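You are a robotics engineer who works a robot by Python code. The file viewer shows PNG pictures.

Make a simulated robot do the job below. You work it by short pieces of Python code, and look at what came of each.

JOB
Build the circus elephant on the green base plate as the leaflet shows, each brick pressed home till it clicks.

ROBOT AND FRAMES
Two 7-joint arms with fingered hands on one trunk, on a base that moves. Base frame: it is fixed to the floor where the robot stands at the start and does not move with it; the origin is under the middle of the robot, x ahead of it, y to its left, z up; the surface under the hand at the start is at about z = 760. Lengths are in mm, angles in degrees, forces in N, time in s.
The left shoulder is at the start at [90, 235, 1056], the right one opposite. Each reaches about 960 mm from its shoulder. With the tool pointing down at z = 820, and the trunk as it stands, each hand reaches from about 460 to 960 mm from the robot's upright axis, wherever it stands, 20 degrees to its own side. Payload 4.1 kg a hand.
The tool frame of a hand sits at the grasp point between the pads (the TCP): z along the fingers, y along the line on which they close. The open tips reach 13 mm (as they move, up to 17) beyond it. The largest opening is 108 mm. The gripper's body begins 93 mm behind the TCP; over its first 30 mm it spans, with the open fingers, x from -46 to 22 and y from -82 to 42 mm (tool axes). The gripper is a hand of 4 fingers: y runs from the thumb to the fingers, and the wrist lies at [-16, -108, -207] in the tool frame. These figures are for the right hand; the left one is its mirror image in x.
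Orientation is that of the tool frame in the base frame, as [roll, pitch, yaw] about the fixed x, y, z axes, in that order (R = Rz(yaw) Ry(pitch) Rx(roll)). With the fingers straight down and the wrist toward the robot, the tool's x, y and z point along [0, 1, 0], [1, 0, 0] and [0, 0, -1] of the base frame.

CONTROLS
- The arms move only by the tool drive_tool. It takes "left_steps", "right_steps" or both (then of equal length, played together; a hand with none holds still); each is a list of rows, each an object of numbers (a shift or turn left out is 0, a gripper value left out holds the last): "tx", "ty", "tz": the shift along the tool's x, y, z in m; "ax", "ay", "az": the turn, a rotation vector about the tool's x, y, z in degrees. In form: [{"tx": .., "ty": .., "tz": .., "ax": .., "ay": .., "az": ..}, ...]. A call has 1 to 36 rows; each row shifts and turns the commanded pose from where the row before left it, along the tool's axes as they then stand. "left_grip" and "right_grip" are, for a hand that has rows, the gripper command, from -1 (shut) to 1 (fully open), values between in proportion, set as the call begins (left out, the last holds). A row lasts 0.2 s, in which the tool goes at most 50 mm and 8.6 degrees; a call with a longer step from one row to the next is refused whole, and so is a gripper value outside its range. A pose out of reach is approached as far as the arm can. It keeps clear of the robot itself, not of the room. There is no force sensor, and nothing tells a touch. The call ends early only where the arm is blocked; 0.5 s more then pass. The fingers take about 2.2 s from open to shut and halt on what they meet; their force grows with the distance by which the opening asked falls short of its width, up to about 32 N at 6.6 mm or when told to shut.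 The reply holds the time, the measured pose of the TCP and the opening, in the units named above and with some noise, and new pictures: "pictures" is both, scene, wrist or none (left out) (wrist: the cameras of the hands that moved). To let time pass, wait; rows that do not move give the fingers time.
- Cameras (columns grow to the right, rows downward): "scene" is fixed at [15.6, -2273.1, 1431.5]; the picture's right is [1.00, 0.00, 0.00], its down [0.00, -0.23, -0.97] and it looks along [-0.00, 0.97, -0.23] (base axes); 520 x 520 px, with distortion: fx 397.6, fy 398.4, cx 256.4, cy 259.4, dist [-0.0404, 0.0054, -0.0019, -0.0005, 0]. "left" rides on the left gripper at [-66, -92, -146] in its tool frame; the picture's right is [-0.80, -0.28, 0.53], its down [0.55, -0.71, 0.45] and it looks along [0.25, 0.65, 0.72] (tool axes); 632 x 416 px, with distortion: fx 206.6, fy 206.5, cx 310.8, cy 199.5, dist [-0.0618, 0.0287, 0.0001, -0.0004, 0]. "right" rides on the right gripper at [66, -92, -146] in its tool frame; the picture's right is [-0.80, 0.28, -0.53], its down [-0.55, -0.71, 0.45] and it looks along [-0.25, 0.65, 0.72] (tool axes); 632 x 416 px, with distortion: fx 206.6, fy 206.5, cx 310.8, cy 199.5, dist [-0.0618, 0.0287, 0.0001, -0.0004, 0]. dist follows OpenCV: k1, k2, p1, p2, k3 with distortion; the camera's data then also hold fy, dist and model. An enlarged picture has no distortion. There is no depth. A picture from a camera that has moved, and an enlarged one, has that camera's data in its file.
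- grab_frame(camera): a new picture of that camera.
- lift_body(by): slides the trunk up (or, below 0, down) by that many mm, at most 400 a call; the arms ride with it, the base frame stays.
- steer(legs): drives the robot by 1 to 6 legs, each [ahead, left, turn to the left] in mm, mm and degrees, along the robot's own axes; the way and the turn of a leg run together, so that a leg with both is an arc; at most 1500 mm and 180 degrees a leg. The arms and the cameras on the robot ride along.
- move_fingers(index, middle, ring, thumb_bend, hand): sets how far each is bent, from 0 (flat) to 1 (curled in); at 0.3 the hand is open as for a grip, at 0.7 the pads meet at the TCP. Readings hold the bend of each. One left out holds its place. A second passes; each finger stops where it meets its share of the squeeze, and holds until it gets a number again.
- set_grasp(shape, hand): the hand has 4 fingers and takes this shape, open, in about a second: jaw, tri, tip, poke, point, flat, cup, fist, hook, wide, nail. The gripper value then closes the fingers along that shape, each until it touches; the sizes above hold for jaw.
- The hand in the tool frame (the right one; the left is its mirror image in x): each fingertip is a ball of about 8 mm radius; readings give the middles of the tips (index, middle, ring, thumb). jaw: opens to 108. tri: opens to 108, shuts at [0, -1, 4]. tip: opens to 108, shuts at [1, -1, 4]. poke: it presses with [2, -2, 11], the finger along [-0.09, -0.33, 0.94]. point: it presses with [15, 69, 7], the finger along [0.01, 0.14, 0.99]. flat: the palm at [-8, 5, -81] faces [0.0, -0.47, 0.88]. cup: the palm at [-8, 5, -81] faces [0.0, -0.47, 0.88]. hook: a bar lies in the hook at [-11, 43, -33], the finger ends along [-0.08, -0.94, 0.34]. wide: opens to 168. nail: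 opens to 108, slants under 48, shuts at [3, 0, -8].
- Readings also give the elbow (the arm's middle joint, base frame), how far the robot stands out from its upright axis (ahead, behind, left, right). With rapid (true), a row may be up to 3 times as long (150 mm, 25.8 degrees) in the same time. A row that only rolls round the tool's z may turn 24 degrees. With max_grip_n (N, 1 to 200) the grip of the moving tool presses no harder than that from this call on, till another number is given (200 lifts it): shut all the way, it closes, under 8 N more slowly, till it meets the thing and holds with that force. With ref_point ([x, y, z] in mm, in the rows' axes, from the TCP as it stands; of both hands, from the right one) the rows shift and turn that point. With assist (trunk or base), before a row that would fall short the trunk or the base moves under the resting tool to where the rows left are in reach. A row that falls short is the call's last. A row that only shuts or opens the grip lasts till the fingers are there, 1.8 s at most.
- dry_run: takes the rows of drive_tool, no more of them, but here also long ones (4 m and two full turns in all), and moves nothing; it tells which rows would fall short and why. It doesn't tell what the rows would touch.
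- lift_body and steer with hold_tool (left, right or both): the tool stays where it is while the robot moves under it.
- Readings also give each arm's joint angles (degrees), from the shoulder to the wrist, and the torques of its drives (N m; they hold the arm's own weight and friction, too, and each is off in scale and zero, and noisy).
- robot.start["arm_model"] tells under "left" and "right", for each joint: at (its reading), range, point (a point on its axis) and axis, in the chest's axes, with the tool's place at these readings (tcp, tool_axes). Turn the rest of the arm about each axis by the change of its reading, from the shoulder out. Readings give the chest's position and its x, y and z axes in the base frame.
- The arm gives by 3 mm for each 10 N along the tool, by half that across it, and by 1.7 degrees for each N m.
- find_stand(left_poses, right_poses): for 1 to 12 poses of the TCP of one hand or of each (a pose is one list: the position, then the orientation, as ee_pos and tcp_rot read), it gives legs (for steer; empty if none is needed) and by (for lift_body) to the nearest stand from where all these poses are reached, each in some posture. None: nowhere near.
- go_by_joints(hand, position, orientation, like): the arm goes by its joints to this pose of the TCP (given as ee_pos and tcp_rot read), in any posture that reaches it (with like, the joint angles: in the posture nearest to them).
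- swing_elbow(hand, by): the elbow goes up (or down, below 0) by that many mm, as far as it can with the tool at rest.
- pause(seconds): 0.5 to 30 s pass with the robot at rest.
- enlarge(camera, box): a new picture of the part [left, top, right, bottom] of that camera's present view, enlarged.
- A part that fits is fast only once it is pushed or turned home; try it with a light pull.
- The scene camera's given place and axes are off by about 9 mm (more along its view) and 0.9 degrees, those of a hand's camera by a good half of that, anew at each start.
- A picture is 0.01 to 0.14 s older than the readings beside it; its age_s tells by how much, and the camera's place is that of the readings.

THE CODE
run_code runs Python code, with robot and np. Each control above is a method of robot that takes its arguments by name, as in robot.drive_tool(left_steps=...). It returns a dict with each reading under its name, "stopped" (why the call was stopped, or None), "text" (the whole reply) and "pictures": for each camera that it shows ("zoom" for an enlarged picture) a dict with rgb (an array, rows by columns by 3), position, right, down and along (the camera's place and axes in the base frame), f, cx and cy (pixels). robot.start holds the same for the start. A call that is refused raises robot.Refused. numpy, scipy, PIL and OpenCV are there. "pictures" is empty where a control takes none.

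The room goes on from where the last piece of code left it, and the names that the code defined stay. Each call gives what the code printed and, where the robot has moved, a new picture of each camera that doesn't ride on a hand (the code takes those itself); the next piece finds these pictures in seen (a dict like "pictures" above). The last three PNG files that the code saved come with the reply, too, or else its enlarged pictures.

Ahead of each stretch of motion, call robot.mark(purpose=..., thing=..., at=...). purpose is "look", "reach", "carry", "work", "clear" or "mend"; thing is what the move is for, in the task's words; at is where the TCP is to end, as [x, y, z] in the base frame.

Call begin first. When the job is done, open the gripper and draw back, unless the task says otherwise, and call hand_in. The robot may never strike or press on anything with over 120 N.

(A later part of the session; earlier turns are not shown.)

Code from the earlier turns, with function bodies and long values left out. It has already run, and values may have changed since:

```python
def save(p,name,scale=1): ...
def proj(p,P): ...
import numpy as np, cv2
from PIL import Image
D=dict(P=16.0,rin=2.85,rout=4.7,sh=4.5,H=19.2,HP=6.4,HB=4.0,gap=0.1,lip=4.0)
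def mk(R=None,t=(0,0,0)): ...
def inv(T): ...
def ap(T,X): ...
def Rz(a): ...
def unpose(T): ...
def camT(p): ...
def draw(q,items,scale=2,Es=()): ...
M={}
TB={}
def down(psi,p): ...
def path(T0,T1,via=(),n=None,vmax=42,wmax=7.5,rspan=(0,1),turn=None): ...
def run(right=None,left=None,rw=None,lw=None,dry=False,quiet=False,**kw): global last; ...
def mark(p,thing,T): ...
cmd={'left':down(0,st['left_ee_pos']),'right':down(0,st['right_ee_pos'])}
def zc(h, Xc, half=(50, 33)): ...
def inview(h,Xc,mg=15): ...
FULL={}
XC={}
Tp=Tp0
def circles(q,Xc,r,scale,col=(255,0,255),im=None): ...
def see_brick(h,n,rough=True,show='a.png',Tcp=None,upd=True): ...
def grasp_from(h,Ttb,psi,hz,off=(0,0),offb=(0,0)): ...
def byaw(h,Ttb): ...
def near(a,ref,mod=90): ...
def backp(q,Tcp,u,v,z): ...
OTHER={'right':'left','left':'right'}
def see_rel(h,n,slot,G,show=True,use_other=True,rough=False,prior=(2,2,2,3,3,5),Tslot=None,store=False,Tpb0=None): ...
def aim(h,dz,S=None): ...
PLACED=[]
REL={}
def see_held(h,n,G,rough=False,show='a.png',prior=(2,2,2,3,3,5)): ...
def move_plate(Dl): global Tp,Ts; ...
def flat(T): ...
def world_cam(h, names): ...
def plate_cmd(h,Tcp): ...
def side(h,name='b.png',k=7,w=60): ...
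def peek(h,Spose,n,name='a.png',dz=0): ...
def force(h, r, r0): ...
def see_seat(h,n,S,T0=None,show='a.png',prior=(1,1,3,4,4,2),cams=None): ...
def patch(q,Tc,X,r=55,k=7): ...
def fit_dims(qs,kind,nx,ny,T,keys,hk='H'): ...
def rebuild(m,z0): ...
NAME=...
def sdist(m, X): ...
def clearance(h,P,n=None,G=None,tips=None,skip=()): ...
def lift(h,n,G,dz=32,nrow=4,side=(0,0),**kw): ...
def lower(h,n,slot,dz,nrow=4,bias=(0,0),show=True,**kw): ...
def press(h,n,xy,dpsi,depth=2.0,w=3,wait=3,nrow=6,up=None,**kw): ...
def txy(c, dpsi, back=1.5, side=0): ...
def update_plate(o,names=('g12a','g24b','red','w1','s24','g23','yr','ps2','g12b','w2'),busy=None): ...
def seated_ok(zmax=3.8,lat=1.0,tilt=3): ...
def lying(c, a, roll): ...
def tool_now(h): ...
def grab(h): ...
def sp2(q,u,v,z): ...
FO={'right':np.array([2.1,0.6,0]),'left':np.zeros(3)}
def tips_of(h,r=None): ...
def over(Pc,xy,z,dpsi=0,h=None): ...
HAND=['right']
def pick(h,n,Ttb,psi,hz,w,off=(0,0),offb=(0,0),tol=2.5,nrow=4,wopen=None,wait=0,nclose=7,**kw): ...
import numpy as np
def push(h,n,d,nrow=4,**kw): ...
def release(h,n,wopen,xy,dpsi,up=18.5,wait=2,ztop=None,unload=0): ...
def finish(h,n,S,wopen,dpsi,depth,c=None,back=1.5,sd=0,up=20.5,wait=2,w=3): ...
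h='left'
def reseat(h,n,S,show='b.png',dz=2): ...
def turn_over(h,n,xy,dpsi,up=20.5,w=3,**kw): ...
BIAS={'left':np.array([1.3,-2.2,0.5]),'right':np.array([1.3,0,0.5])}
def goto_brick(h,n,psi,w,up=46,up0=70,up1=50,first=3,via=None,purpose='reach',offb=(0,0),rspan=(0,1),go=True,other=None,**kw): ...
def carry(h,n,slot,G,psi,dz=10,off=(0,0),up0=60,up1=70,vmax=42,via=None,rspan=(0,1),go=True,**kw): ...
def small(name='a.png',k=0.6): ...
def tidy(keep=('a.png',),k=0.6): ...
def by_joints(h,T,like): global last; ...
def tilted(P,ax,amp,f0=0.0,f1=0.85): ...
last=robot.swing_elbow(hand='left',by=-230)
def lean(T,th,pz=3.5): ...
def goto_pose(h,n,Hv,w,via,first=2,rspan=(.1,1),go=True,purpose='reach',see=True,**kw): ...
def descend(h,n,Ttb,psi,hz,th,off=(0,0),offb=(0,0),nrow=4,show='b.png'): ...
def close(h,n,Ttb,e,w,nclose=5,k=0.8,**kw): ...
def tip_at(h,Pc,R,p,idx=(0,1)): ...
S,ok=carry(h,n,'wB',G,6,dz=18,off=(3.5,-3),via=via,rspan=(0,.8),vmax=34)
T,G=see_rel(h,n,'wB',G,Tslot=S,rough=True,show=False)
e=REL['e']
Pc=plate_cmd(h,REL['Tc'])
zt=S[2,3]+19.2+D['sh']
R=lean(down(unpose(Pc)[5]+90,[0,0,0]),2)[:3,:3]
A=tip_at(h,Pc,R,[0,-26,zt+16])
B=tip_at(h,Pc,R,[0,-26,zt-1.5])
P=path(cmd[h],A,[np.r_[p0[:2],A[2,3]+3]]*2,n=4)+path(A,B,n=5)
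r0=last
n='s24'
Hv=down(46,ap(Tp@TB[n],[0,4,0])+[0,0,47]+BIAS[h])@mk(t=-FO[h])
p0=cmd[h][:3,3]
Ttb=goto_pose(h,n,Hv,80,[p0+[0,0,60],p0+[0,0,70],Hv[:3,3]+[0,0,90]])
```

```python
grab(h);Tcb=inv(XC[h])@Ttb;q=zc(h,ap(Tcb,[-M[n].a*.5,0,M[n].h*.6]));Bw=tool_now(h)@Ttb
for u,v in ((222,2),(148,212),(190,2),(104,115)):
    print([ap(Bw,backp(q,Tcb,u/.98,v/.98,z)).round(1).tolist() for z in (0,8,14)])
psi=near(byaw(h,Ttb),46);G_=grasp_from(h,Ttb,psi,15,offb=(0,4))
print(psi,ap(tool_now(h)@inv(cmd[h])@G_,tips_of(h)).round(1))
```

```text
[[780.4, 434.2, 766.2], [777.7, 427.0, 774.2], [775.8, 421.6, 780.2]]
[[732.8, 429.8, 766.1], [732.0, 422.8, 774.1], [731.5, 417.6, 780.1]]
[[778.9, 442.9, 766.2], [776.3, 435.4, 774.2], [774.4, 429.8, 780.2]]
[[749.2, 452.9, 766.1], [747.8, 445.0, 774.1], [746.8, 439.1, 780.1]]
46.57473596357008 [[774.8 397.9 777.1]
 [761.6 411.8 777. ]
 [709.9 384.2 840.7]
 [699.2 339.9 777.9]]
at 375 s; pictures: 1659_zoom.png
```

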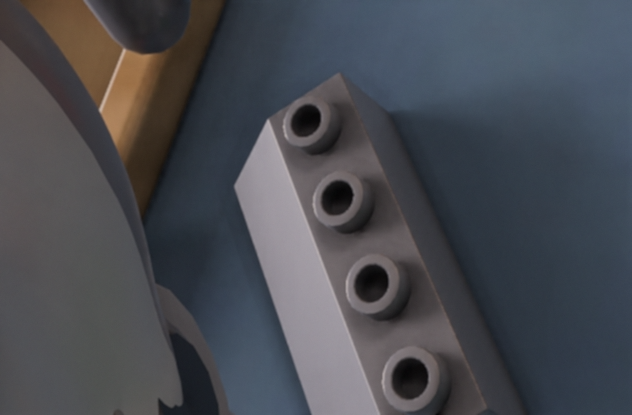

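```python
G,ok=pick(h,n,Ttb,psi,14.8,54,offb=(0,4.3),nrow=4,nclose=4,max_grip_n=13);print(ok)
if ok: G,ok=lift(h,n,G,32,side=(0,-3));print(ok)
tidy()
if ok:
    S,ok=carry(h,n,'rump',G,6,dz=10,up0=100,up1=50,vmax=34,go=False)
```

```text
t=376.7 left at [735.4 372.9 781.8] psi 46.4 off(base) [-0.4   4.96 -0.62] rot(tool) [0.   0.   0.17] w 81.0
s24 n 342 rms 0.53 frac 0.87 vs predicted [-0.58 -1.32 -1.86 -0.07 -0.08 -0.03] sd [0.19 0.11 0.29 0.14 0.15 0.11]
brick in tool [  3.87  -0.56  15.48 179.91   0.07 -90.11] off [-0.43 -1.26  0.69] [[-10.2, 46.7, 4.2], [8.9, 47.7, 4.2], [27.2, -7.8, -59.6], [4.8, -47.4, 3.2]]
t=378.0 left at [735.4 370.6 781.6] psi 46.4 off(base) [ 0.05  3.62 -0.27] rot(tool) [0.   0.   0.17] w 58.6
[[-8.5, 36.3, 3.9], [9.7, 36.9, 3.8], [26.7, -7.9, -64.0], [4.1, -37.7, 3.0]]
s24 in tool [  4.28   0.22  15.34 179.85  -0.12 -90.21] n 330 frac 0.96 slip [ 0.23 -0.06 -0.42 -0.06  0.19  0.1 ]
True
t=379.3 left at [735.1 366.4 813.9] psi 46.4 off(base) [-0.25  2.42  0.03] rot(tool) [-0.1  -0.    0.17] w 57.6
[[-9.9, 35.8, 3.5], [9.7, 36.9, 3.8], [26.9, -4.4, -71.4], [4.4, -39.1, 2.5]]
s24 in tool [   4.14    0.28   15.82 -179.68   -0.34  -89.63] n 300 frac 0.87 slip [-0.06  0.14 -0.47  0.47  0.22 -0.58]
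True
9 psi 6.8 every row is in reach
clearance on the way - - - - - - - g24b:17 g24b:7
at 379 s; pictures: scene, a.png
```

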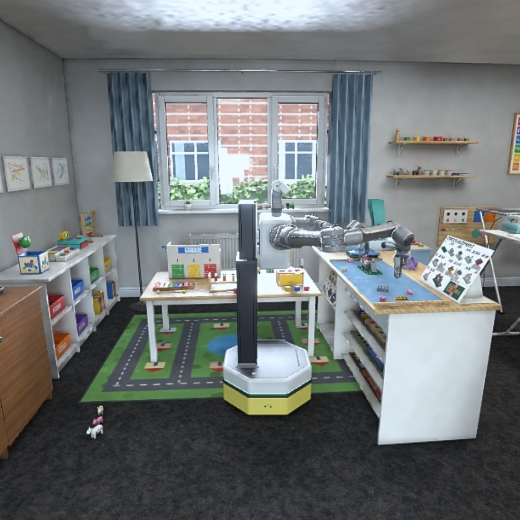

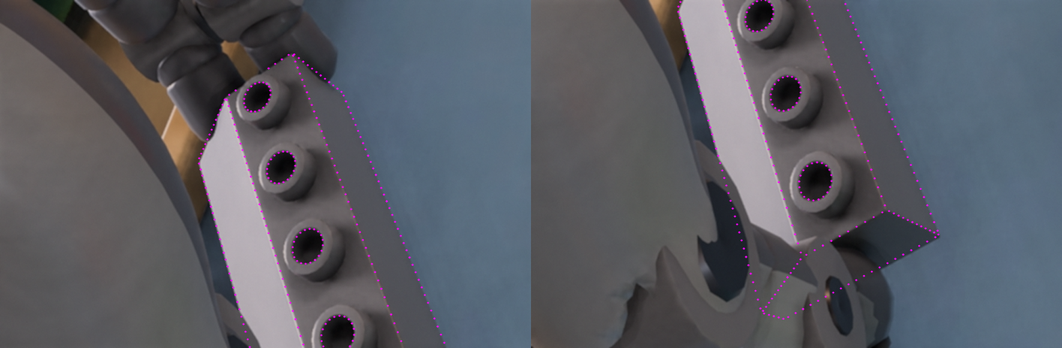

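```python
S,ok=carry(h,n,'rump',G,6,dz=10,up0=100,up1=50,vmax=34)
T,G=see_rel(h,n,'rump',G,Tslot=S,rough=True,store=True,show=False)
if np.abs(REL['e'][:2]).max()<5 and 6<REL['e'][2]<14:
    T,G=lower(h,n,'rump',0.5,rough=True);print(seated_ok());tidy()
```

```text
9 psi 6.8 every row is in reach
clearance on the way - - - - - - - g24b:17 g24b:7
t=381.6 left at [718.6 229.4 856.5] psi 6.6 off(base) [-1.37  3.69 -0.74] rot(tool) [0.06 0.12 0.18] w 57.6
[[-9.9, 35.8, 3.5], [9.7, 36.9, 3.8], [26.9, -4.4, -71.4], [4.4, -39.1, 2.5]]
plate n 2047 frac 0.94 shift [ 0.21 -0.1  -0.65 -0.1   0.14 -0.12]  | other: plate n 1318 frac 0.69
 own view: err [-0.81 -0.84 10.45 -0.51 -0.16  0.16] n 331 frac 0.96 sd [0.27 0.18 0.41 0.21 0.35 0.17]
 both    : err [-0.71 -1.07 10.73 -0.66 -0.08  0.21] n 456 frac 0.83 sd [0.1  0.06 0.13 0.19 0.22 0.13]
 slip in hand [ 0.98  0.45  0.96  0.13 -0.69  0.23]
t=382.9 left at [720.8 227.2 849.2] psi 6.7 off(base) [-0.13  2.13  2.19] rot(tool) [-0.28  0.24 -0.12] w 57.6
[[-9.9, 35.8, 3.5], [9.7, 36.9, 3.8], [26.9, -4.4, -71.4], [4.4, -39.1, 2.5]]
plate n 1916 frac 0.95 shift [-0.01 -0.34 -0.69 -0.09  0.14 -0.01]  | other: plate n 1275 frac 0.71
 own view: err [ 0.01  0.26  2.99  0.3  -0.19 -0.04] n 326 frac 0.96 sd [0.33 0.21 0.47 0.22 0.41 0.19]
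 both    : err [ 0.19 -0.24  3.54 -0.03 -0.02  0.08] n 455 frac 0.84 sd [0.1  0.07 0.13 0.19 0.23 0.13]
 slip in hand [ 0.33 -0.13  0.54  0.02 -0.37 -0.02]
True
at 383 s; pictures: scene, a.png
```

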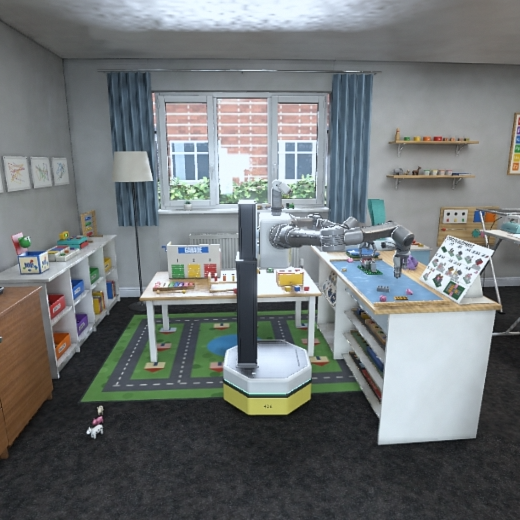

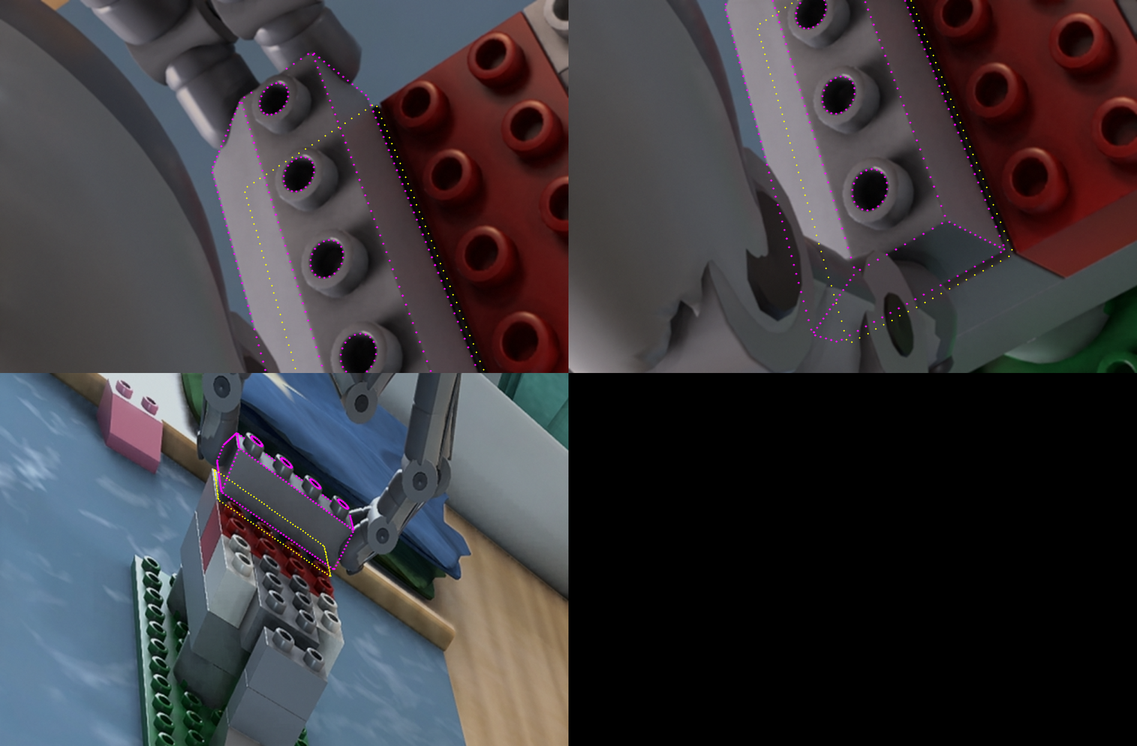

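```python
release(h,n,74,[-60,0],0,up=21.5)
e=reseat(h,n,S,show=None)
if e[2]<4 and np.hypot(e[0],e[1])<1:
    turn_over(h,n,[-61.5,-2.5],24,up=19,max_grip_n=30)
    e=reseat(h,n,S,show='a.png');print(ap(inv(REL['Pc'])@cmd[h],tips_of(h)).round(1));tidy()
```

```text
t=385.3 left at [719.5 231.4 874.4] psi 6.5 off(base) [-0.18  3.76 -0.91] rot(tool) [ 0.    0.3  -0.09] w 72.7
  left plate n 1617 frac 0.94 shift [ 0.03  0.97 -0.68 -0.04  0.14 -0.14]
  right plate n 2374 frac 0.89 shift [-1.23 -1.96 -0.85 -0.04 -0.1  -0.16]
s24 seat err [ 0.04 -0.01  3.22 -0.07  0.06  0.03] n 712 frac 0.94 sd [0.07 0.05 0.11 0.15 0.16 0.1 ]
t=387.0 left at [716.3 227.7 873.7] psi 30.2 off(base) [-1.27  2.25  0.4 ] rot(tool) [-0.2  0.1 -0.1] w 35.5
[[-8.3, 22.2, 3.4], [9.5, 21.8, 3.5], [26.5, -7.3, -60.3], [2.1, -28.2, 3.3]]
  left plate n 1746 frac 0.89 shift [-0.35 -0.4  -0.44  0.02  0.13  0.1 ]
  right plate n 2308 frac 0.86 shift [-1.21 -2.07 -0.83 -0.08 -0.07 -0.11]
s24 seat err [-0.15  0.17  3.2  -0.06 -0.1  -0.01] n 443 frac 0.76 sd [0.09 0.09 0.13 0.22 0.27 0.2 ]
[[-61.9  22.1 102.7]
 [-78.   14.6 102.6]
 [-81.9 -19.  166.4]
 [-51.2 -28.3 102.8]]
at 388 s; pictures: scene, a.png
```

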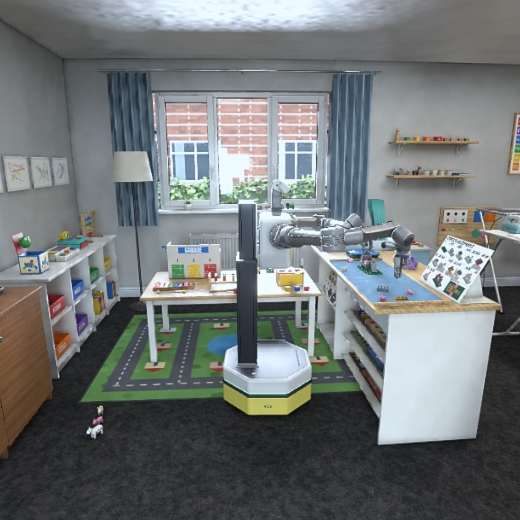

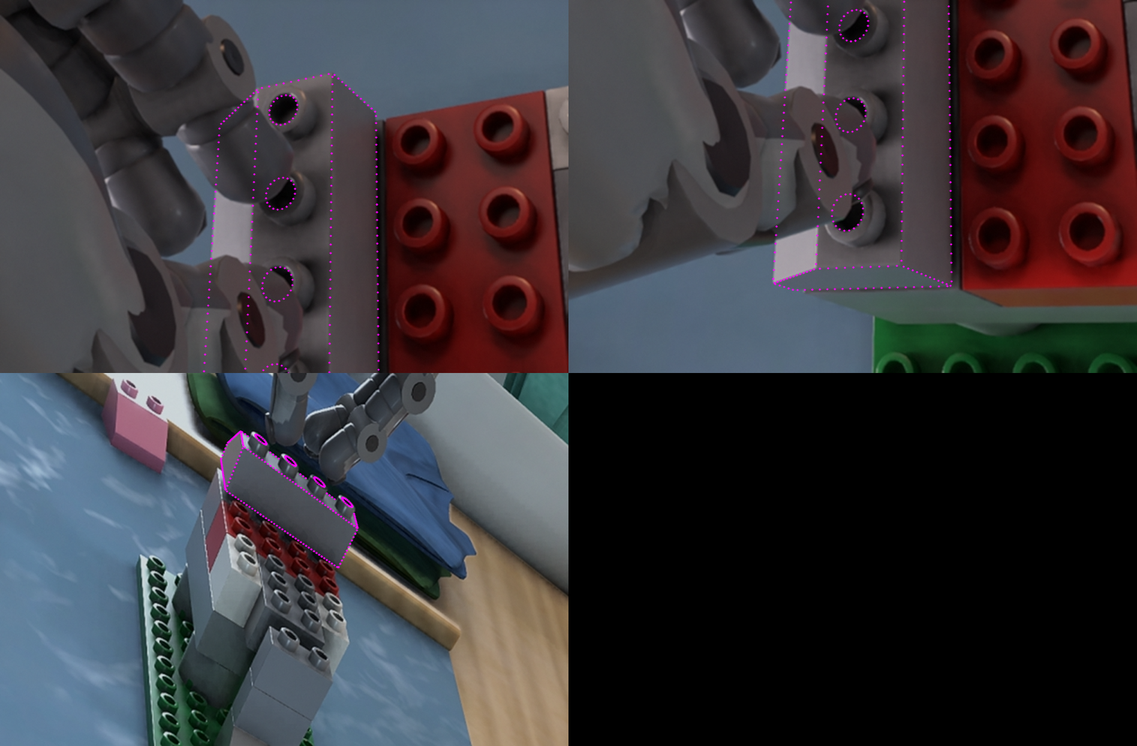

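```python
press(h,n,[-61.5,-2.2],24,depth=9.5,w=None,wait=0)
T=see_seat(h,n,S);print(ap(inv(XC[h]@REL['Tc']),tips_of(h)).round(1));tidy()
```

```text
t=389.6 left at [718.1 228.5 865.3] psi 30.4 off(base) [ 1.24  2.19 20.8 ] rot(tool) [-0.9  -1.    0.04] w 5.0
[[-8.3, 5.2, 1.8], [9.6, 2.8, 0.8], [27.3, -6.8, -64.0], [-1.3, -5.1, 1.1]] F [  2.9    0.56 -41.23]
  left plate n 1717 frac 0.92 shift [-0.09 -0.16 -0.26 -0.1  -0.   -0.15]
  right plate n 2369 frac 0.89 shift [-1.15 -0.49 -0.98 -0.04 -0.14 -0.11]
s24 seat err [ 0.22  0.03  0.37 -0.02  1.68 -0.06] n 338 frac 0.77 sd [0.07 0.1  0.16 0.29 0.25 0.17]
[[-54.9   7.6  96.7]
 [-70.3  -1.9  97.4]
 [-83.2 -19.5 161.6]
 [-57.1  -4.6  97.1]]
at 390 s; pictures: scene, a.png
```

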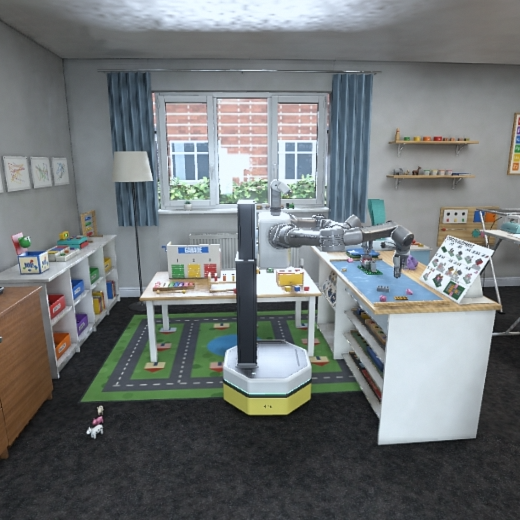

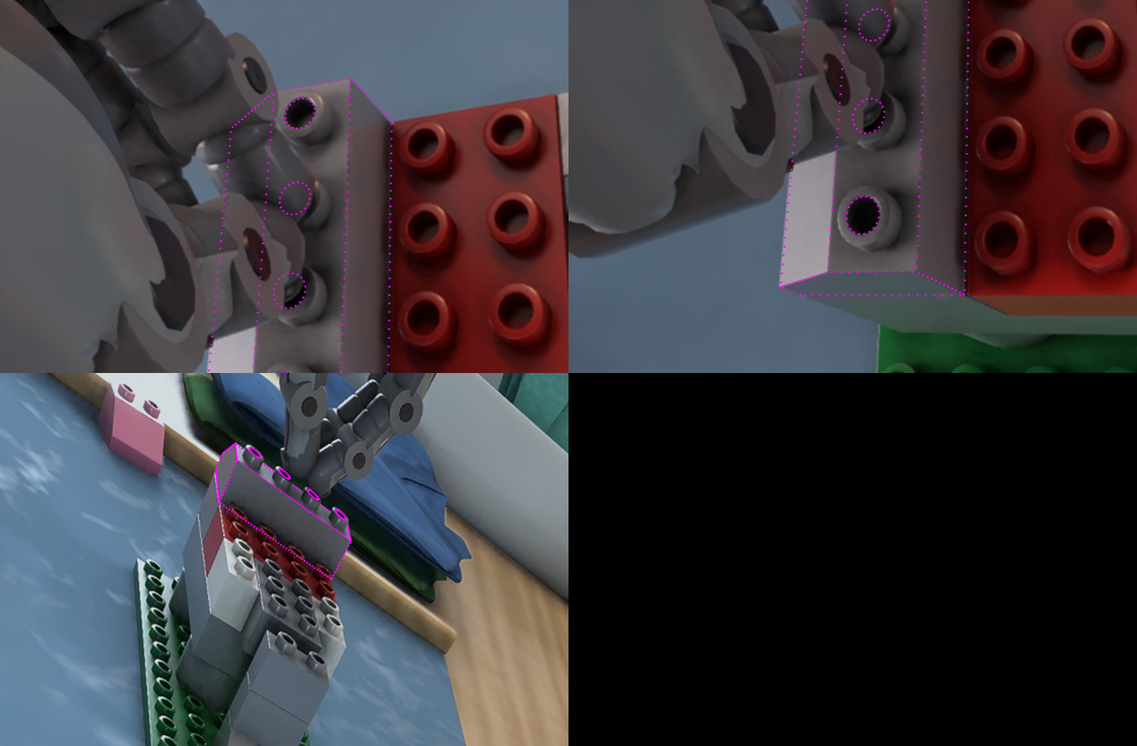

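```python
Tc=REL['Tc'];q=zc(h,ap(Tc,[-60,-32,62]),(26,17));q2=zc('right',ap(inv(tool_now('right')@XC['right'])@Tp,[-60,-30,64]),(26,17))
Image.fromarray(np.hstack([cv2.resize(np.clip(x['rgb'].astype(float)*g,0,255).astype(np.uint8),None,fx=1.3,fy=1.3,interpolation=cv2.INTER_CUBIC) for x,g in ((q,1.8),(q2,1.3))])).save('a.png')
```

```text
at 390 s; pictures: a.png
```

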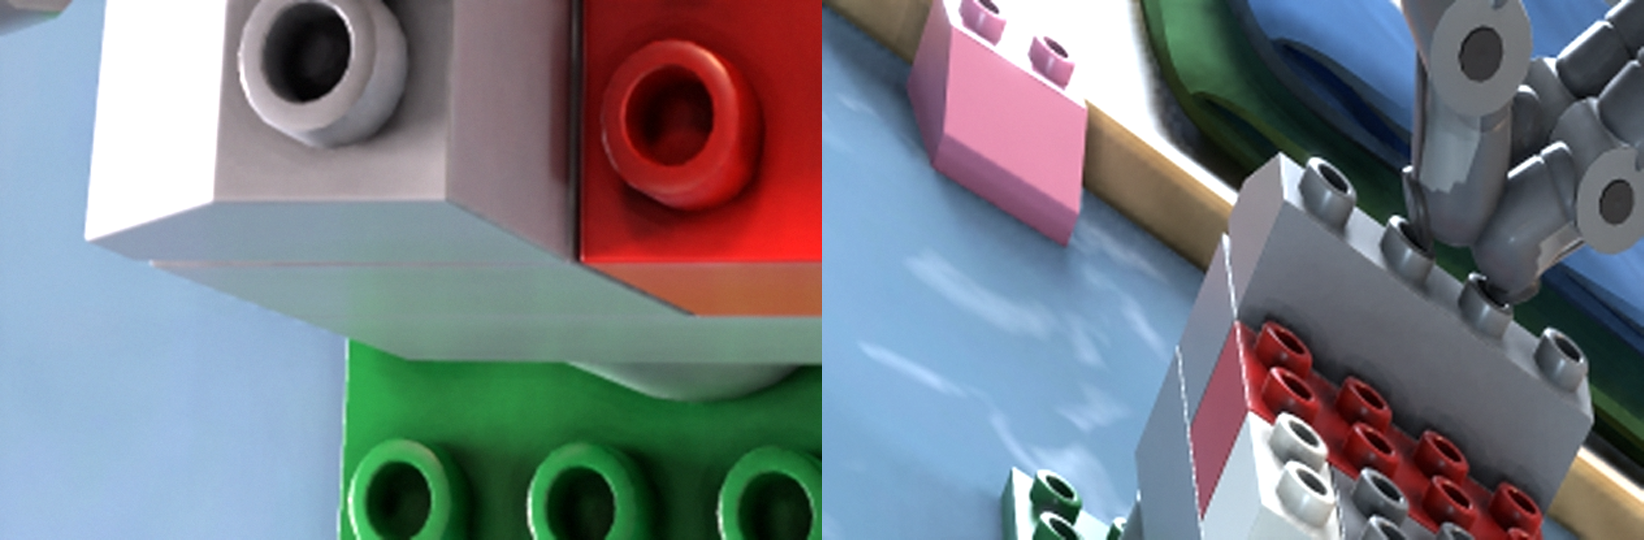

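```python
Pc=REL['Pc'];zt=REL['zt'];print(zt)
U=over(Pc,[-62,-2.2],zt+16,24,h);A=over(Pc,[-78.5,-2.2],zt+6,24,h);B=over(Pc,[-78.5,-2.2],76.0,24,h)
P=path(cmd[h],U,n=3)+path(U,B,[over(Pc,[-78.5,-2.2],zt+18,24,h)[:3,3],A[:3,3]],n=7)
print([ap(inv(Pc),T_[:3,3]).round(1).tolist() for T_ in P])
mark('work',NAME[n]+': press home',B)
run(left=P);print(last['left_fingertips'])
T=see_seat(h,n,S);print(ap(inv(XC[h]@REL['Tc']),tips_of(h)).round(1))
def seam(h,p,name='a.png',g=1.8):
    q=zc(h,ap(REL['Tc'],p),(26,17));o=OTHER[h];q2=zc(o,ap(inv(tool_now(o)@XC[o])@Tp,p),(26,17))
    Image.fromarray(np.hstack([np.clip(x['rgb'].astype(float)*g_,0,255).astype(np.uint8) for x,g_ in ((q,g),(q2,1.3))])).save(name)
seam(h,[-60,-32,62])
```

```text
86.8
[[-61.3, -2.8, 83.7], [-61.6, -2.8, 96.4], [-61.7, -2.8, 102.8], [-64.5, -2.8, 103.0], [-70.0, -2.8, 102.3], [-75.4, -2.8, 98.0], [-77.5, -2.8, 91.4], [-78.1, -2.8, 84.4], [-78.2, -2.8, 78.8], [-78.2, -2.8, 76.0]]
t=392.1 left at [714.2 249.1 855.2] psi 30.6 off(base) [-0.75  5.9  12.  ] rot(tool) [-0.7  -0.3  -0.15] w 3.2
[[-8.3, 7.5, 3.7], [9.2, 9.0, 3.7], [27.4, -8.1, -60.1], [-1.3, -6.7, 2.3]]
  left plate n 1422 frac 0.92 shift [-0.37  0.69 -0.64 -0.04  0.1  -0.12]
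  right plate n 2342 frac 0.88 shift [-0.77 -0.02 -0.24 -0.   -0.05 -0.11]
s24 seat err [-0.06  0.04 -0.16  0.03 -0.11  0.11] n 438 frac 0.69 sd [0.07 0.08 0.15 0.23 0.2  0.13]
[[ -77.7    7.9   84.1]
 [ -94.3    2.1   84. ]
 [-104.   -21.9  147.5]
 [ -78.2   -7.9   85.3]]
at 392 s; pictures: scene, a.png
```

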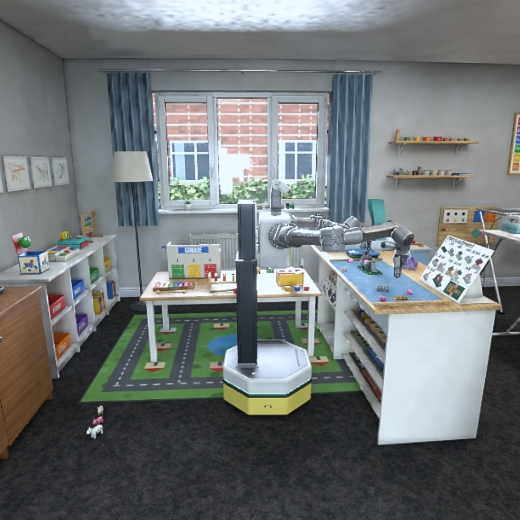

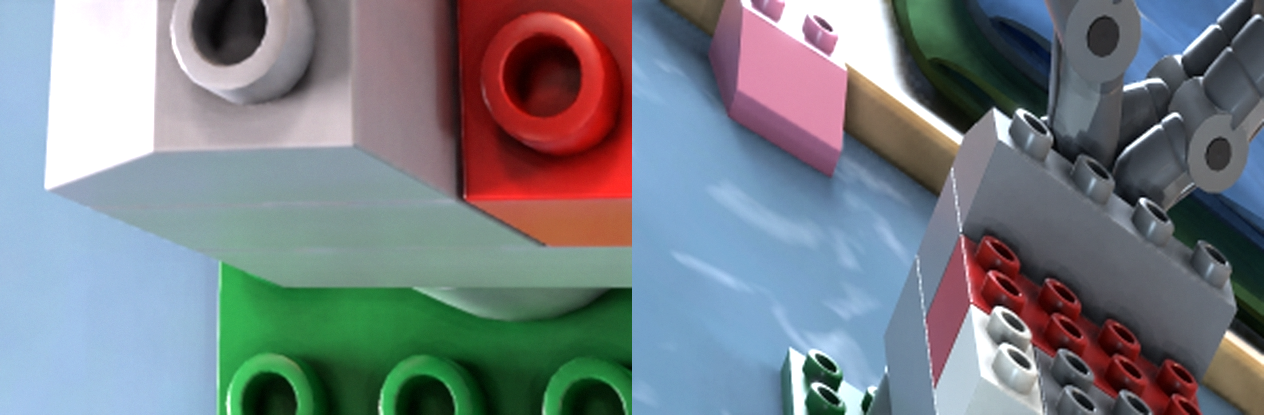

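```python
PLACED.append(n);TB[n]=S
grab('right');Tc=inv(tool_now('right')@XC['right'])@Tp
ims=[]
for k in ('yp','pr','ps1','g24a'):
    X=ap(Tc@TB[k],[0,0,M[k].h*.6]);print(k,inview('right',X),np.round(proj(FULL['right'],ap(camT(FULL['right']),X))))
    if inview('right',X,0): q=zc('right',X);ims.append(draw(q,[(M[k],Tc@TB[k],(255,0,255))],0.8))
while len(ims)<4: ims.append(np.zeros_like(ims[0]))
Image.fromarray(np.vstack([np.hstack(ims[:2]),np.hstack(ims[2:])])).save('a.png')
for p,psi in (([650,440,930],0),([650,440,930],10),([650,440,930],22),([660,470,940],-10)):
    Tl=inv(down(psi,p)@XC['left'])@Tp;print(p,psi,[np.round(proj(FULL['left'],ap(camT(FULL['left']),ap(Tl,x)))).tolist() for x in ([-80,0,0],[80,0,0],[30,0,110])])
```

```text
yp True [283. 255.]
pr True [208. 264.]
ps1 True [323. 214.]
g24a True [260. 169.]
[650, 440, 930] 0 [[461.0, 172.0], [571.0, 94.0], [567.0, 35.0]]
[650, 440, 930] 10 [[486.0, 184.0], [666.0, 102.0], [693.0, 20.0]]
[650, 440, 930] 22 [[517.0, 205.0], [921.0, 125.0], [1140.0, -32.0]]
[660, 470, 940] -10 [[458.0, 158.0], [533.0, 82.0], [528.0, 31.0]]
at 392 s; pictures: a.png
```

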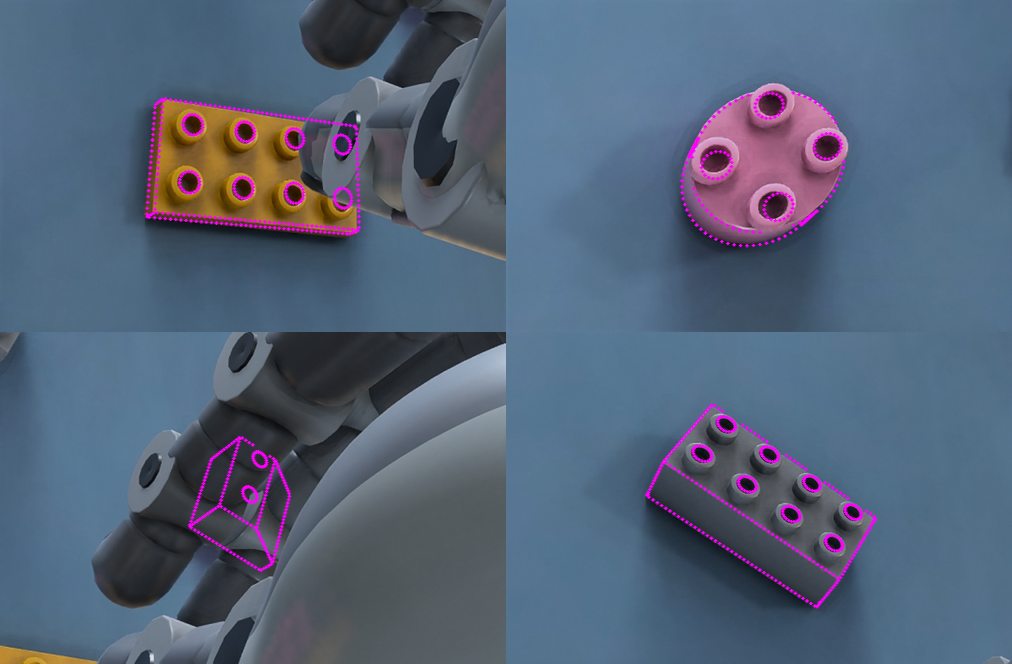

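```python
h='right';HAND[0]='right';n='yp';print(unpose(Tp@TB[n]))
Lk=down(-8,[655,455,935]);p0=cmd['left'][:3,3]
PL=path(cmd['left'],Lk,[p0+[0,3,90],p0+[0,20,110]],rspan=(.2,1))
Hv=down(0.6,(Tp@TB[n])[:3,3]+[0,0,38]+BIAS[h])@mk(t=-FO[h]);p0=cmd[h][:3,3]
PR=path(cmd[h],Hv,[Hv[:3,3]+[0,0,60]])
print(len(PL),len(PR),run(right=PR,left=PL,dry=True).split('\n')[0]);print(clearance('left',PL));print(clearance('right',PR))
mark('reach',NAME[n],Hv);run(right=PR,left=PL,rw=84,max_grip_n=30);print(last['right_fingertips'],last['right_joint angles'],last['right_elbow'])
Ttb=see_brick(h,n);print(unpose(Ttb));tidy()
update_plate('left',names=('yr','ps2'))
```

```text
[ 734.23 -376.01  766.93    0.06    0.      0.62]
9 11 every row is in reach
tip-s24:-8 tip-s24:9 - - - - - - -
- - - - - - - - - tip-yp:19 tip-yp:15
t=394.9 right at [ 733.9 -377.4  803.8] psi 0.6 off(base) [-1.05  0.71 -1.63] rot(tool) [ 0.1  0.2 -0. ] w 84.1
t=394.9 left at [656.  458.3 936.4] psi -8.0 off(base) [1.  3.3 1.4] rot(tool) [-0.1  0.3  0. ] w 2.6
[[10.5, 48.9, 3.4], [-9.6, 49.3, 4.2], [-27.4, -7.4, -60.1], [-6.6, -50.2, 2.7]] [60.6, 79.5, -72.9, 114.2, 51.0, -52.7, 63.8] [339.3, -572.8, 1071.5]
yp n 459 rms 0.26 frac 0.86 vs predicted [ 0.95 -0.35 -0.53 -0.02  0.09 -1.03] sd [0.12 0.08 0.23 0.16 0.16 0.09]
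[  1.39   1.82  36.75 179.82  -0.02  91.02]
world left 21 0.53 [-0.61  0.87  0.2  -0.01  0.01 -0.1 ]
plate n 929 0.85
plate moved [ 1.92 -1.29  0.    0.    0.    0.17] ; from its start [  8.16 -22.75] 1.3 deg
at 395 s; pictures: scene, a.png
```

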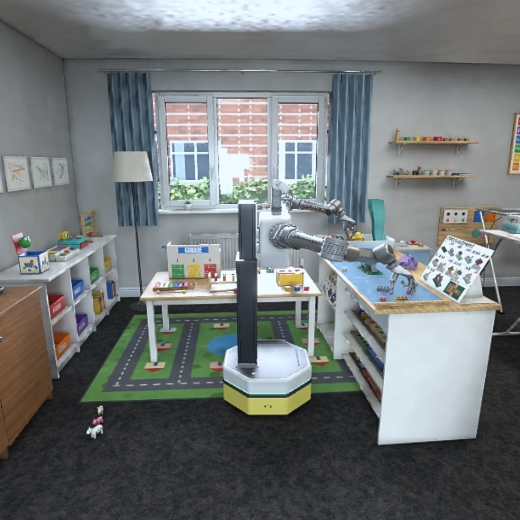

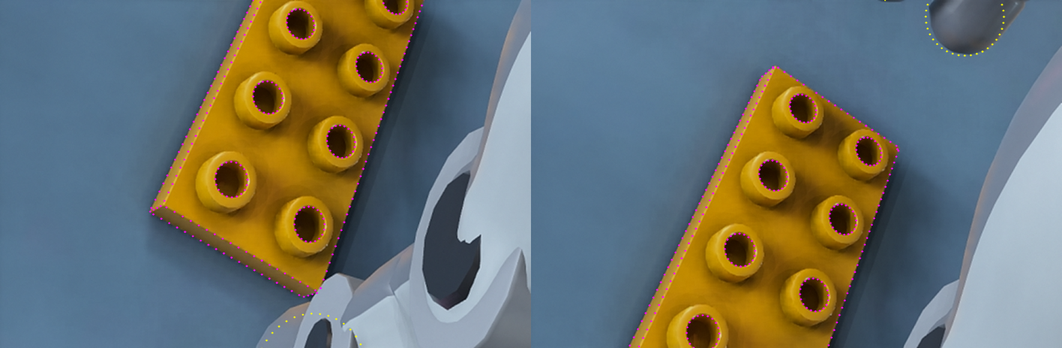

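```python
move_plate(inv(mk(Rz(0.17),[1.92,-1.29,0])))
psi=near(byaw(h,Ttb),0.6);print(psi)
r0=last
Ttb,e=descend(h,n,Ttb,psi,11.0,-1,off=(-0.3,0),nrow=5);print(force(h,last,r0));tidy(('b.png',))
```

```text
plate moved [-1.92  1.3   0.    0.    0.   -0.17] ; from its start [  9.23 -20.7 ] 1.1 deg
-0.4168787011431954
t=396.1 right at [ 734.7 -378.6  778.9] psi -0.4 off(base) [-1.38  0.49 -0.78] rot(tool) [ 0.1   0.2  -0.01] w 84.2
yp n 440 rms 0.27 frac 0.87 vs predicted [-0.24 -1.27  0.19 -0.07  0.1  -0.03] sd [0.12 0.08 0.2  0.15 0.14 0.09]
off [-0.7   0.36  1.16] tips in brick [[48.5, 10.9, 9.7], [48.9, -9.2, 8.8], [-50.6, -6.3, 8.5]]
[-1.08  0.01 -2.5 ]
at 396 s; pictures: scene, b.png
```

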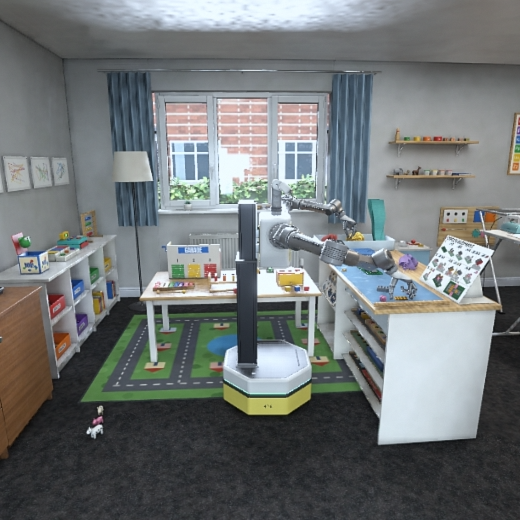

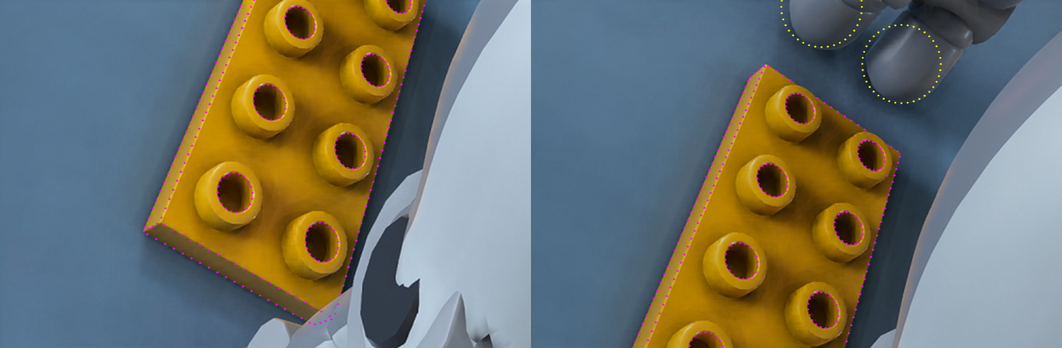

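```python
G,ok=close(h,n,Ttb,np.array([-0.5,0.2,0.]),54,nclose=5,max_grip_n=12);print(ok,last['right_fingertips'])
if ok and np.abs(G[:2,3]-Ttb[:2,3]).max()<3:
    G,ok=lift(h,n,G,20,nrow=4);print(ok,'tips in brick',ap(inv(G),tips_of(h))[[0,1,3]].round(1).tolist())
tidy()
```

```text
t=397.6 right at [ 733.8 -378.   782. ] psi -0.4 off(base) [-2.28  1.09  2.32] rot(tool) [ 0.1   0.2  -0.01] w 55.9
yp in tool [  1.44  -1.55  13.59 179.68  -1.13  89.53] n 350 frac 0.85 slip [-2.36 -0.26 -1.46 -0.06  0.11  0.53]
tips in brick [[36.2, 8.9, 10.8], [36.2, -9.4, 10.6], [-36.3, -3.8, 9.5]]
True [[8.6, 34.2, 3.6], [-9.7, 34.3, 3.7], [-26.8, -7.1, -66.0], [-4.7, -38.2, 3.3]]
t=398.8 right at [ 736.  -379.5  797.1] psi -0.3 off(base) [-0.08 -0.41 -2.58] rot(tool) [ 0.1   0.3  -0.11] w 52.7
[[8.6, 34.2, 3.6], [-9.7, 34.3, 3.7], [-27.0, -7.3, -60.1], [-3.4, -35.4, 3.2]]
yp in tool [  1.2   -1.13  13.98 179.18  -1.18  89.55] n 43 frac 0.11 slip [ 0.43 -0.24 -0.38 -0.5   0.05 -0.02]
False tips in brick [[35.8, 9.1, 11.2], [35.7, -9.2, 10.9], [-33.9, -2.4, 10.0]]
at 399 s; pictures: scene, a.png
```

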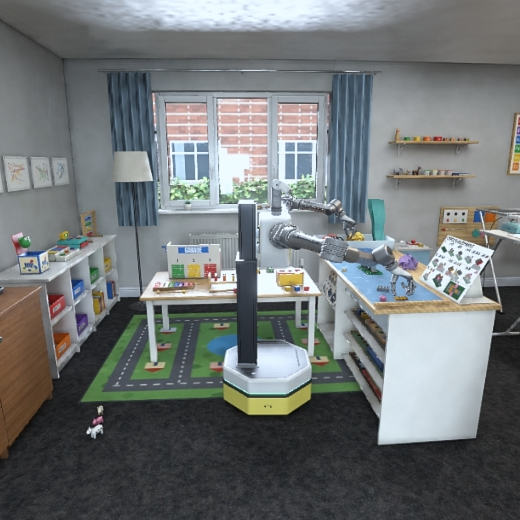

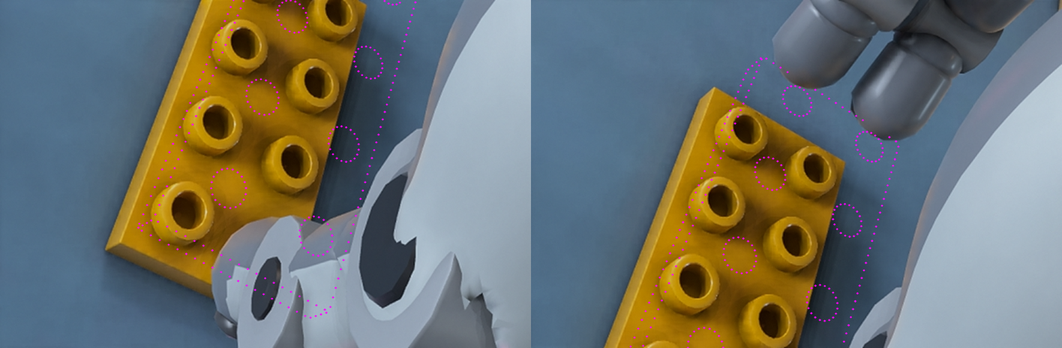

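```python
Ttb=see_brick(h,n);TB[n]=flat(inv(Tp)@tool_now(h)@Ttb);print(unpose(Tp@TB[n]));tidy()
print(unpose(Tp@TB['g24a']),last['right_joint angles'],last['right joints allow a turn about the tool\'s z of'])
B=(Tp@TB[n])[:3,3]
for ps,ps2_ in ((89.6,56),(-90.4,-100)):
    A1=down(ps,B+[0,0,35]);A2=down(ps,B+[0,0,2]);A3=down(ps2_,(Tp@TB['g24a'])[:3,3]+[0,0,30])
    P=path(cmd[h],A1)+path(A1,A2,n=3)+path(A2,A3,[B+[0,0,70]])
    print(ps,len(P),run(right=P[:36],dry=True).split('\n')[0])
```

```text
yp n 399 rms 0.30 frac 0.86 vs predicted [ 0.66 -1.93 -0.98 -0.02  0.09  3.31] sd [0.15 0.1  0.26 0.16 0.16 0.1 ]
[ 735.82 -378.28  766.93    0.06    0.      2.9 ]
[ 684.72 -243.46  767.07    0.05    0.03  -21.63] [60.0, 79.4, -73.7, 114.2, 48.2, -51.9, 66.3] [120.0, -210.0]
89.6 25 every row is in reach
-90.4 24 every row is in reach
at 399 s; pictures: scene, a.png
```

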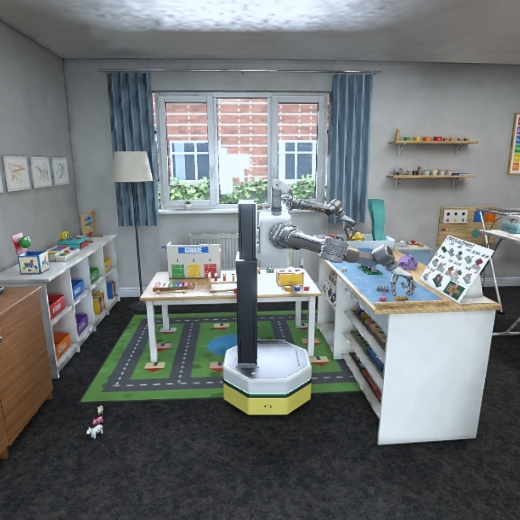

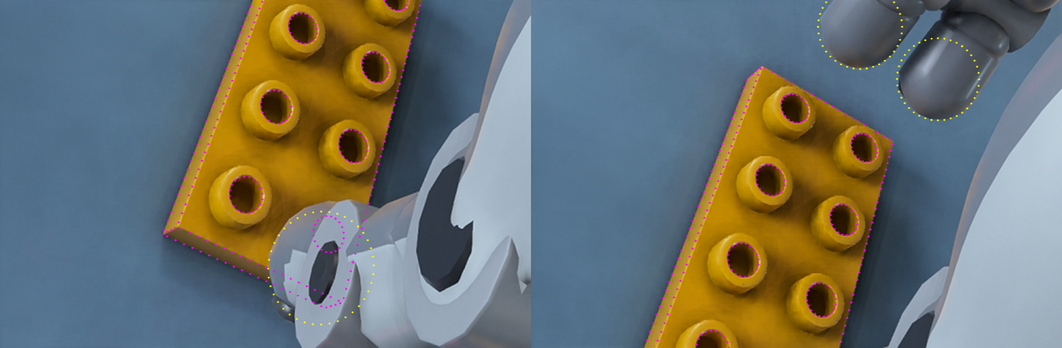

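```python
Hv=down(92.9,(Tp@TB[n])[:3,3]+[0,0,30]+BIAS[h])@mk(t=-FO[h]);mark('mend',NAME[n],Hv)
last=robot.set_grasp(shape='nail',hand='right');print(last['right_fingertips'])
run(right=path(cmd[h],Hv,[cmd[h][:3,3]+[0,0,14]]),rw=42,max_grip_n=30);print(last['right_fingertips'],last['right_joint angles'],last['right_bend'])
Ttb=see_brick(h,n);print(unpose(Ttb));grab(h);save(FULL[h],'b.png',2);tidy(('a.png','b.png'),.7)
```

```text
[[-0.5, 59.9, 3.5], [-9.9, -3.8, -46.6], [-27.0, -7.3, -60.1], [-7.1, -59.8, 2.6]]
t=403.5 right at [ 736.8 -378.   795.2] psi 92.8 off(base) [-2.45  0.77 -2.23] rot(tool) [-0.3  0.3  0.1] w 41.3
[[0.9, 28.3, -8.1], [-10.4, -4.5, -51.1], [-26.5, -7.2, -59.4], [-1.4, -29.2, -9.5]] [66.9, 65.5, -62.8, 73.6, 124.4, -77.7, -75.8] [0.61, 0.93, 0.95, 0.29]
yp n 438 rms 0.36 frac 0.93 vs predicted [-2.85  0.55 -0.01 -0.04  0.01 -0.01] sd [0.07 0.14 0.24 0.17 0.16 0.12]
[  4.04   0.6   28.49 179.64   0.34 179.88]
at 403 s; pictures: scene, a.png, b.png
```

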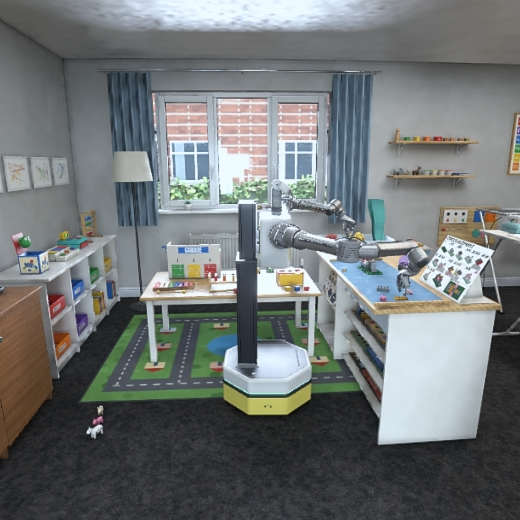

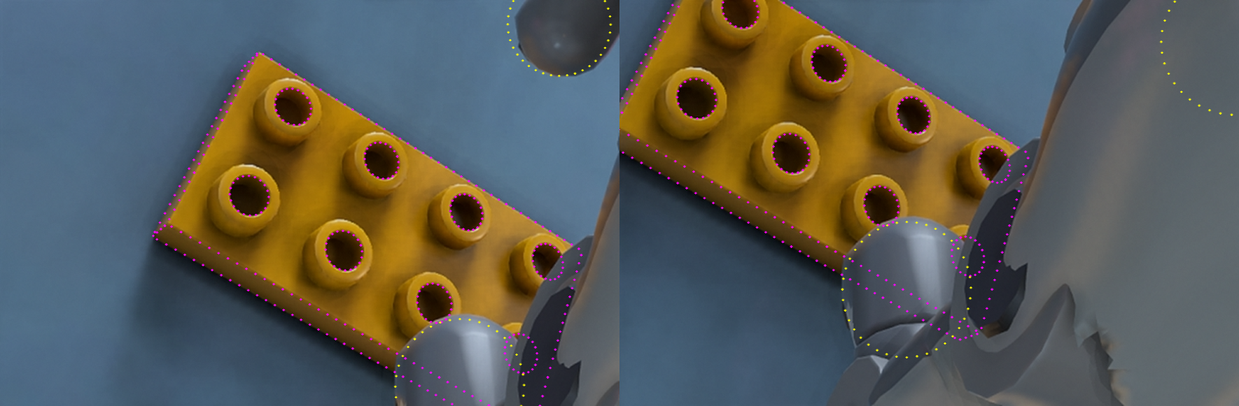

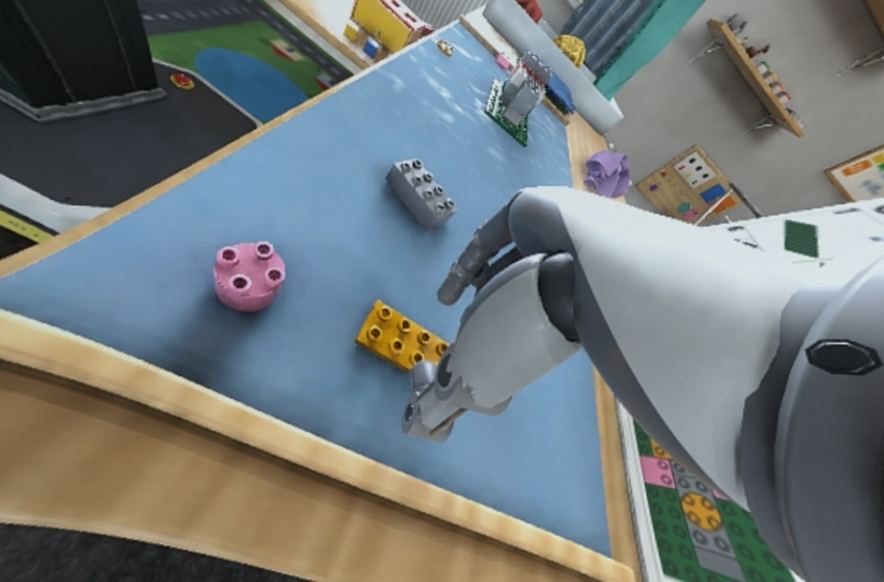

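```python
full=FULL[h];K=np.array([[full['f'],0,full['cx']],[0,full['fy'],full['cy']],[0,0,1]]);Tcw=tool_now(h)@XC[h]
def ray(u,v):
    nn=cv2.undistortPoints(np.array([[[u,v]]],float),K,np.array(full['dist']))[0,0];return Tcw[:3,:3]@np.r_[nn,1]
for u,v in ((300,433),(400,476),(500,518)):
    d=ray(u/1.4,v/1.4);print([(Tcw[:3,3]+d*(z-Tcw[2,3])/d[2]).round(0).tolist() for z in (767,777)])
grab('left');Tl=inv(tool_now('left')@XC['left'])@tool_now(h)
side(h,'b.png',k=5,w=50)
q=zc(h,ap(inv(XC[h]),[0,-15,-5]),(60,39));Image.fromarray(circles(q,ap(inv(XC[h]),tips_of(h)),7.7,1.3,(255,255,0))).save('a.png')
```

```text
[[702.0, -450.0, 767.0], [701.0, -451.0, 777.0]]
[[762.0, -447.0, 767.0], [757.0, -448.0, 777.0]]
[[836.0, -443.0, 767.0], [827.0, -444.0, 777.0]]
at 403 s; pictures: b.png, a.png
```

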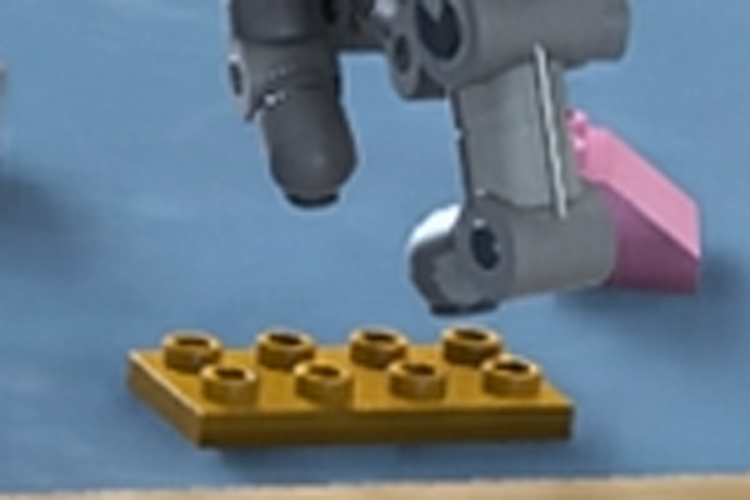

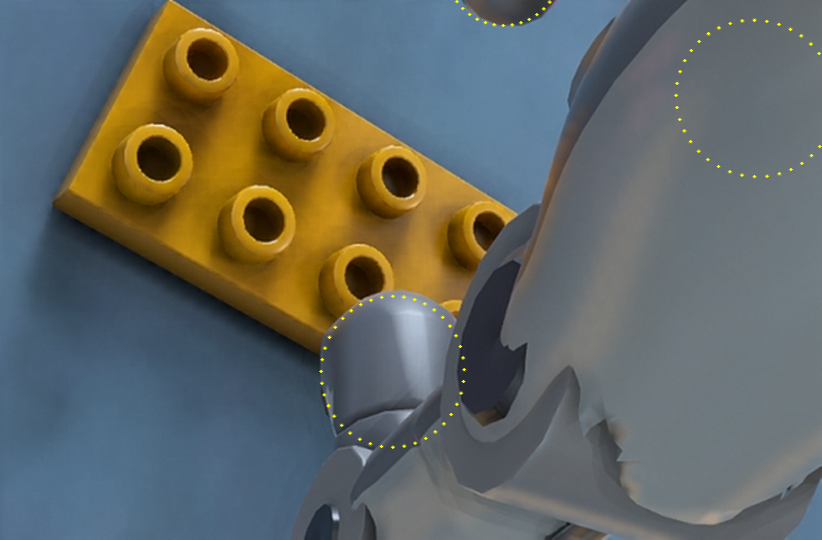

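```python
psi=near(byaw(h,Ttb),92.9);print(psi);r0=last
Ttb,e=descend(h,n,Ttb,psi,-1.2,-1.2,off=(0,0),nrow=5);print(force(h,last,r0),last['right_fingertips']);tidy(('b.png',),.7)
```

```text
93.01838045981654
t=404.6 right at [ 736.1 -380.1  769. ] psi 92.7 off(base) [-1.22 -1.16  1.26] rot(tool) [-0.    0.19  0.32] w 41.3
yp n 377 rms 0.42 frac 0.94 vs predicted [ 0.07 -0.8  -0.   -0.04  0.02 -0.01] sd [0.07 0.15 0.21 0.16 0.16 0.13]
off [0.3  0.78 2.1 ] tips in brick [[-0.5, 27.2, 9.6], [10.8, -6.5, 51.8], [1.6, -30.3, 9.8]]
[-0.82  1.15 -2.98] [[0.9, 28.3, -8.1], [-10.4, -4.5, -51.1], [-26.5, -7.2, -59.4], [-1.4, -29.2, -9.5]]
at 405 s; pictures: scene, b.png
```

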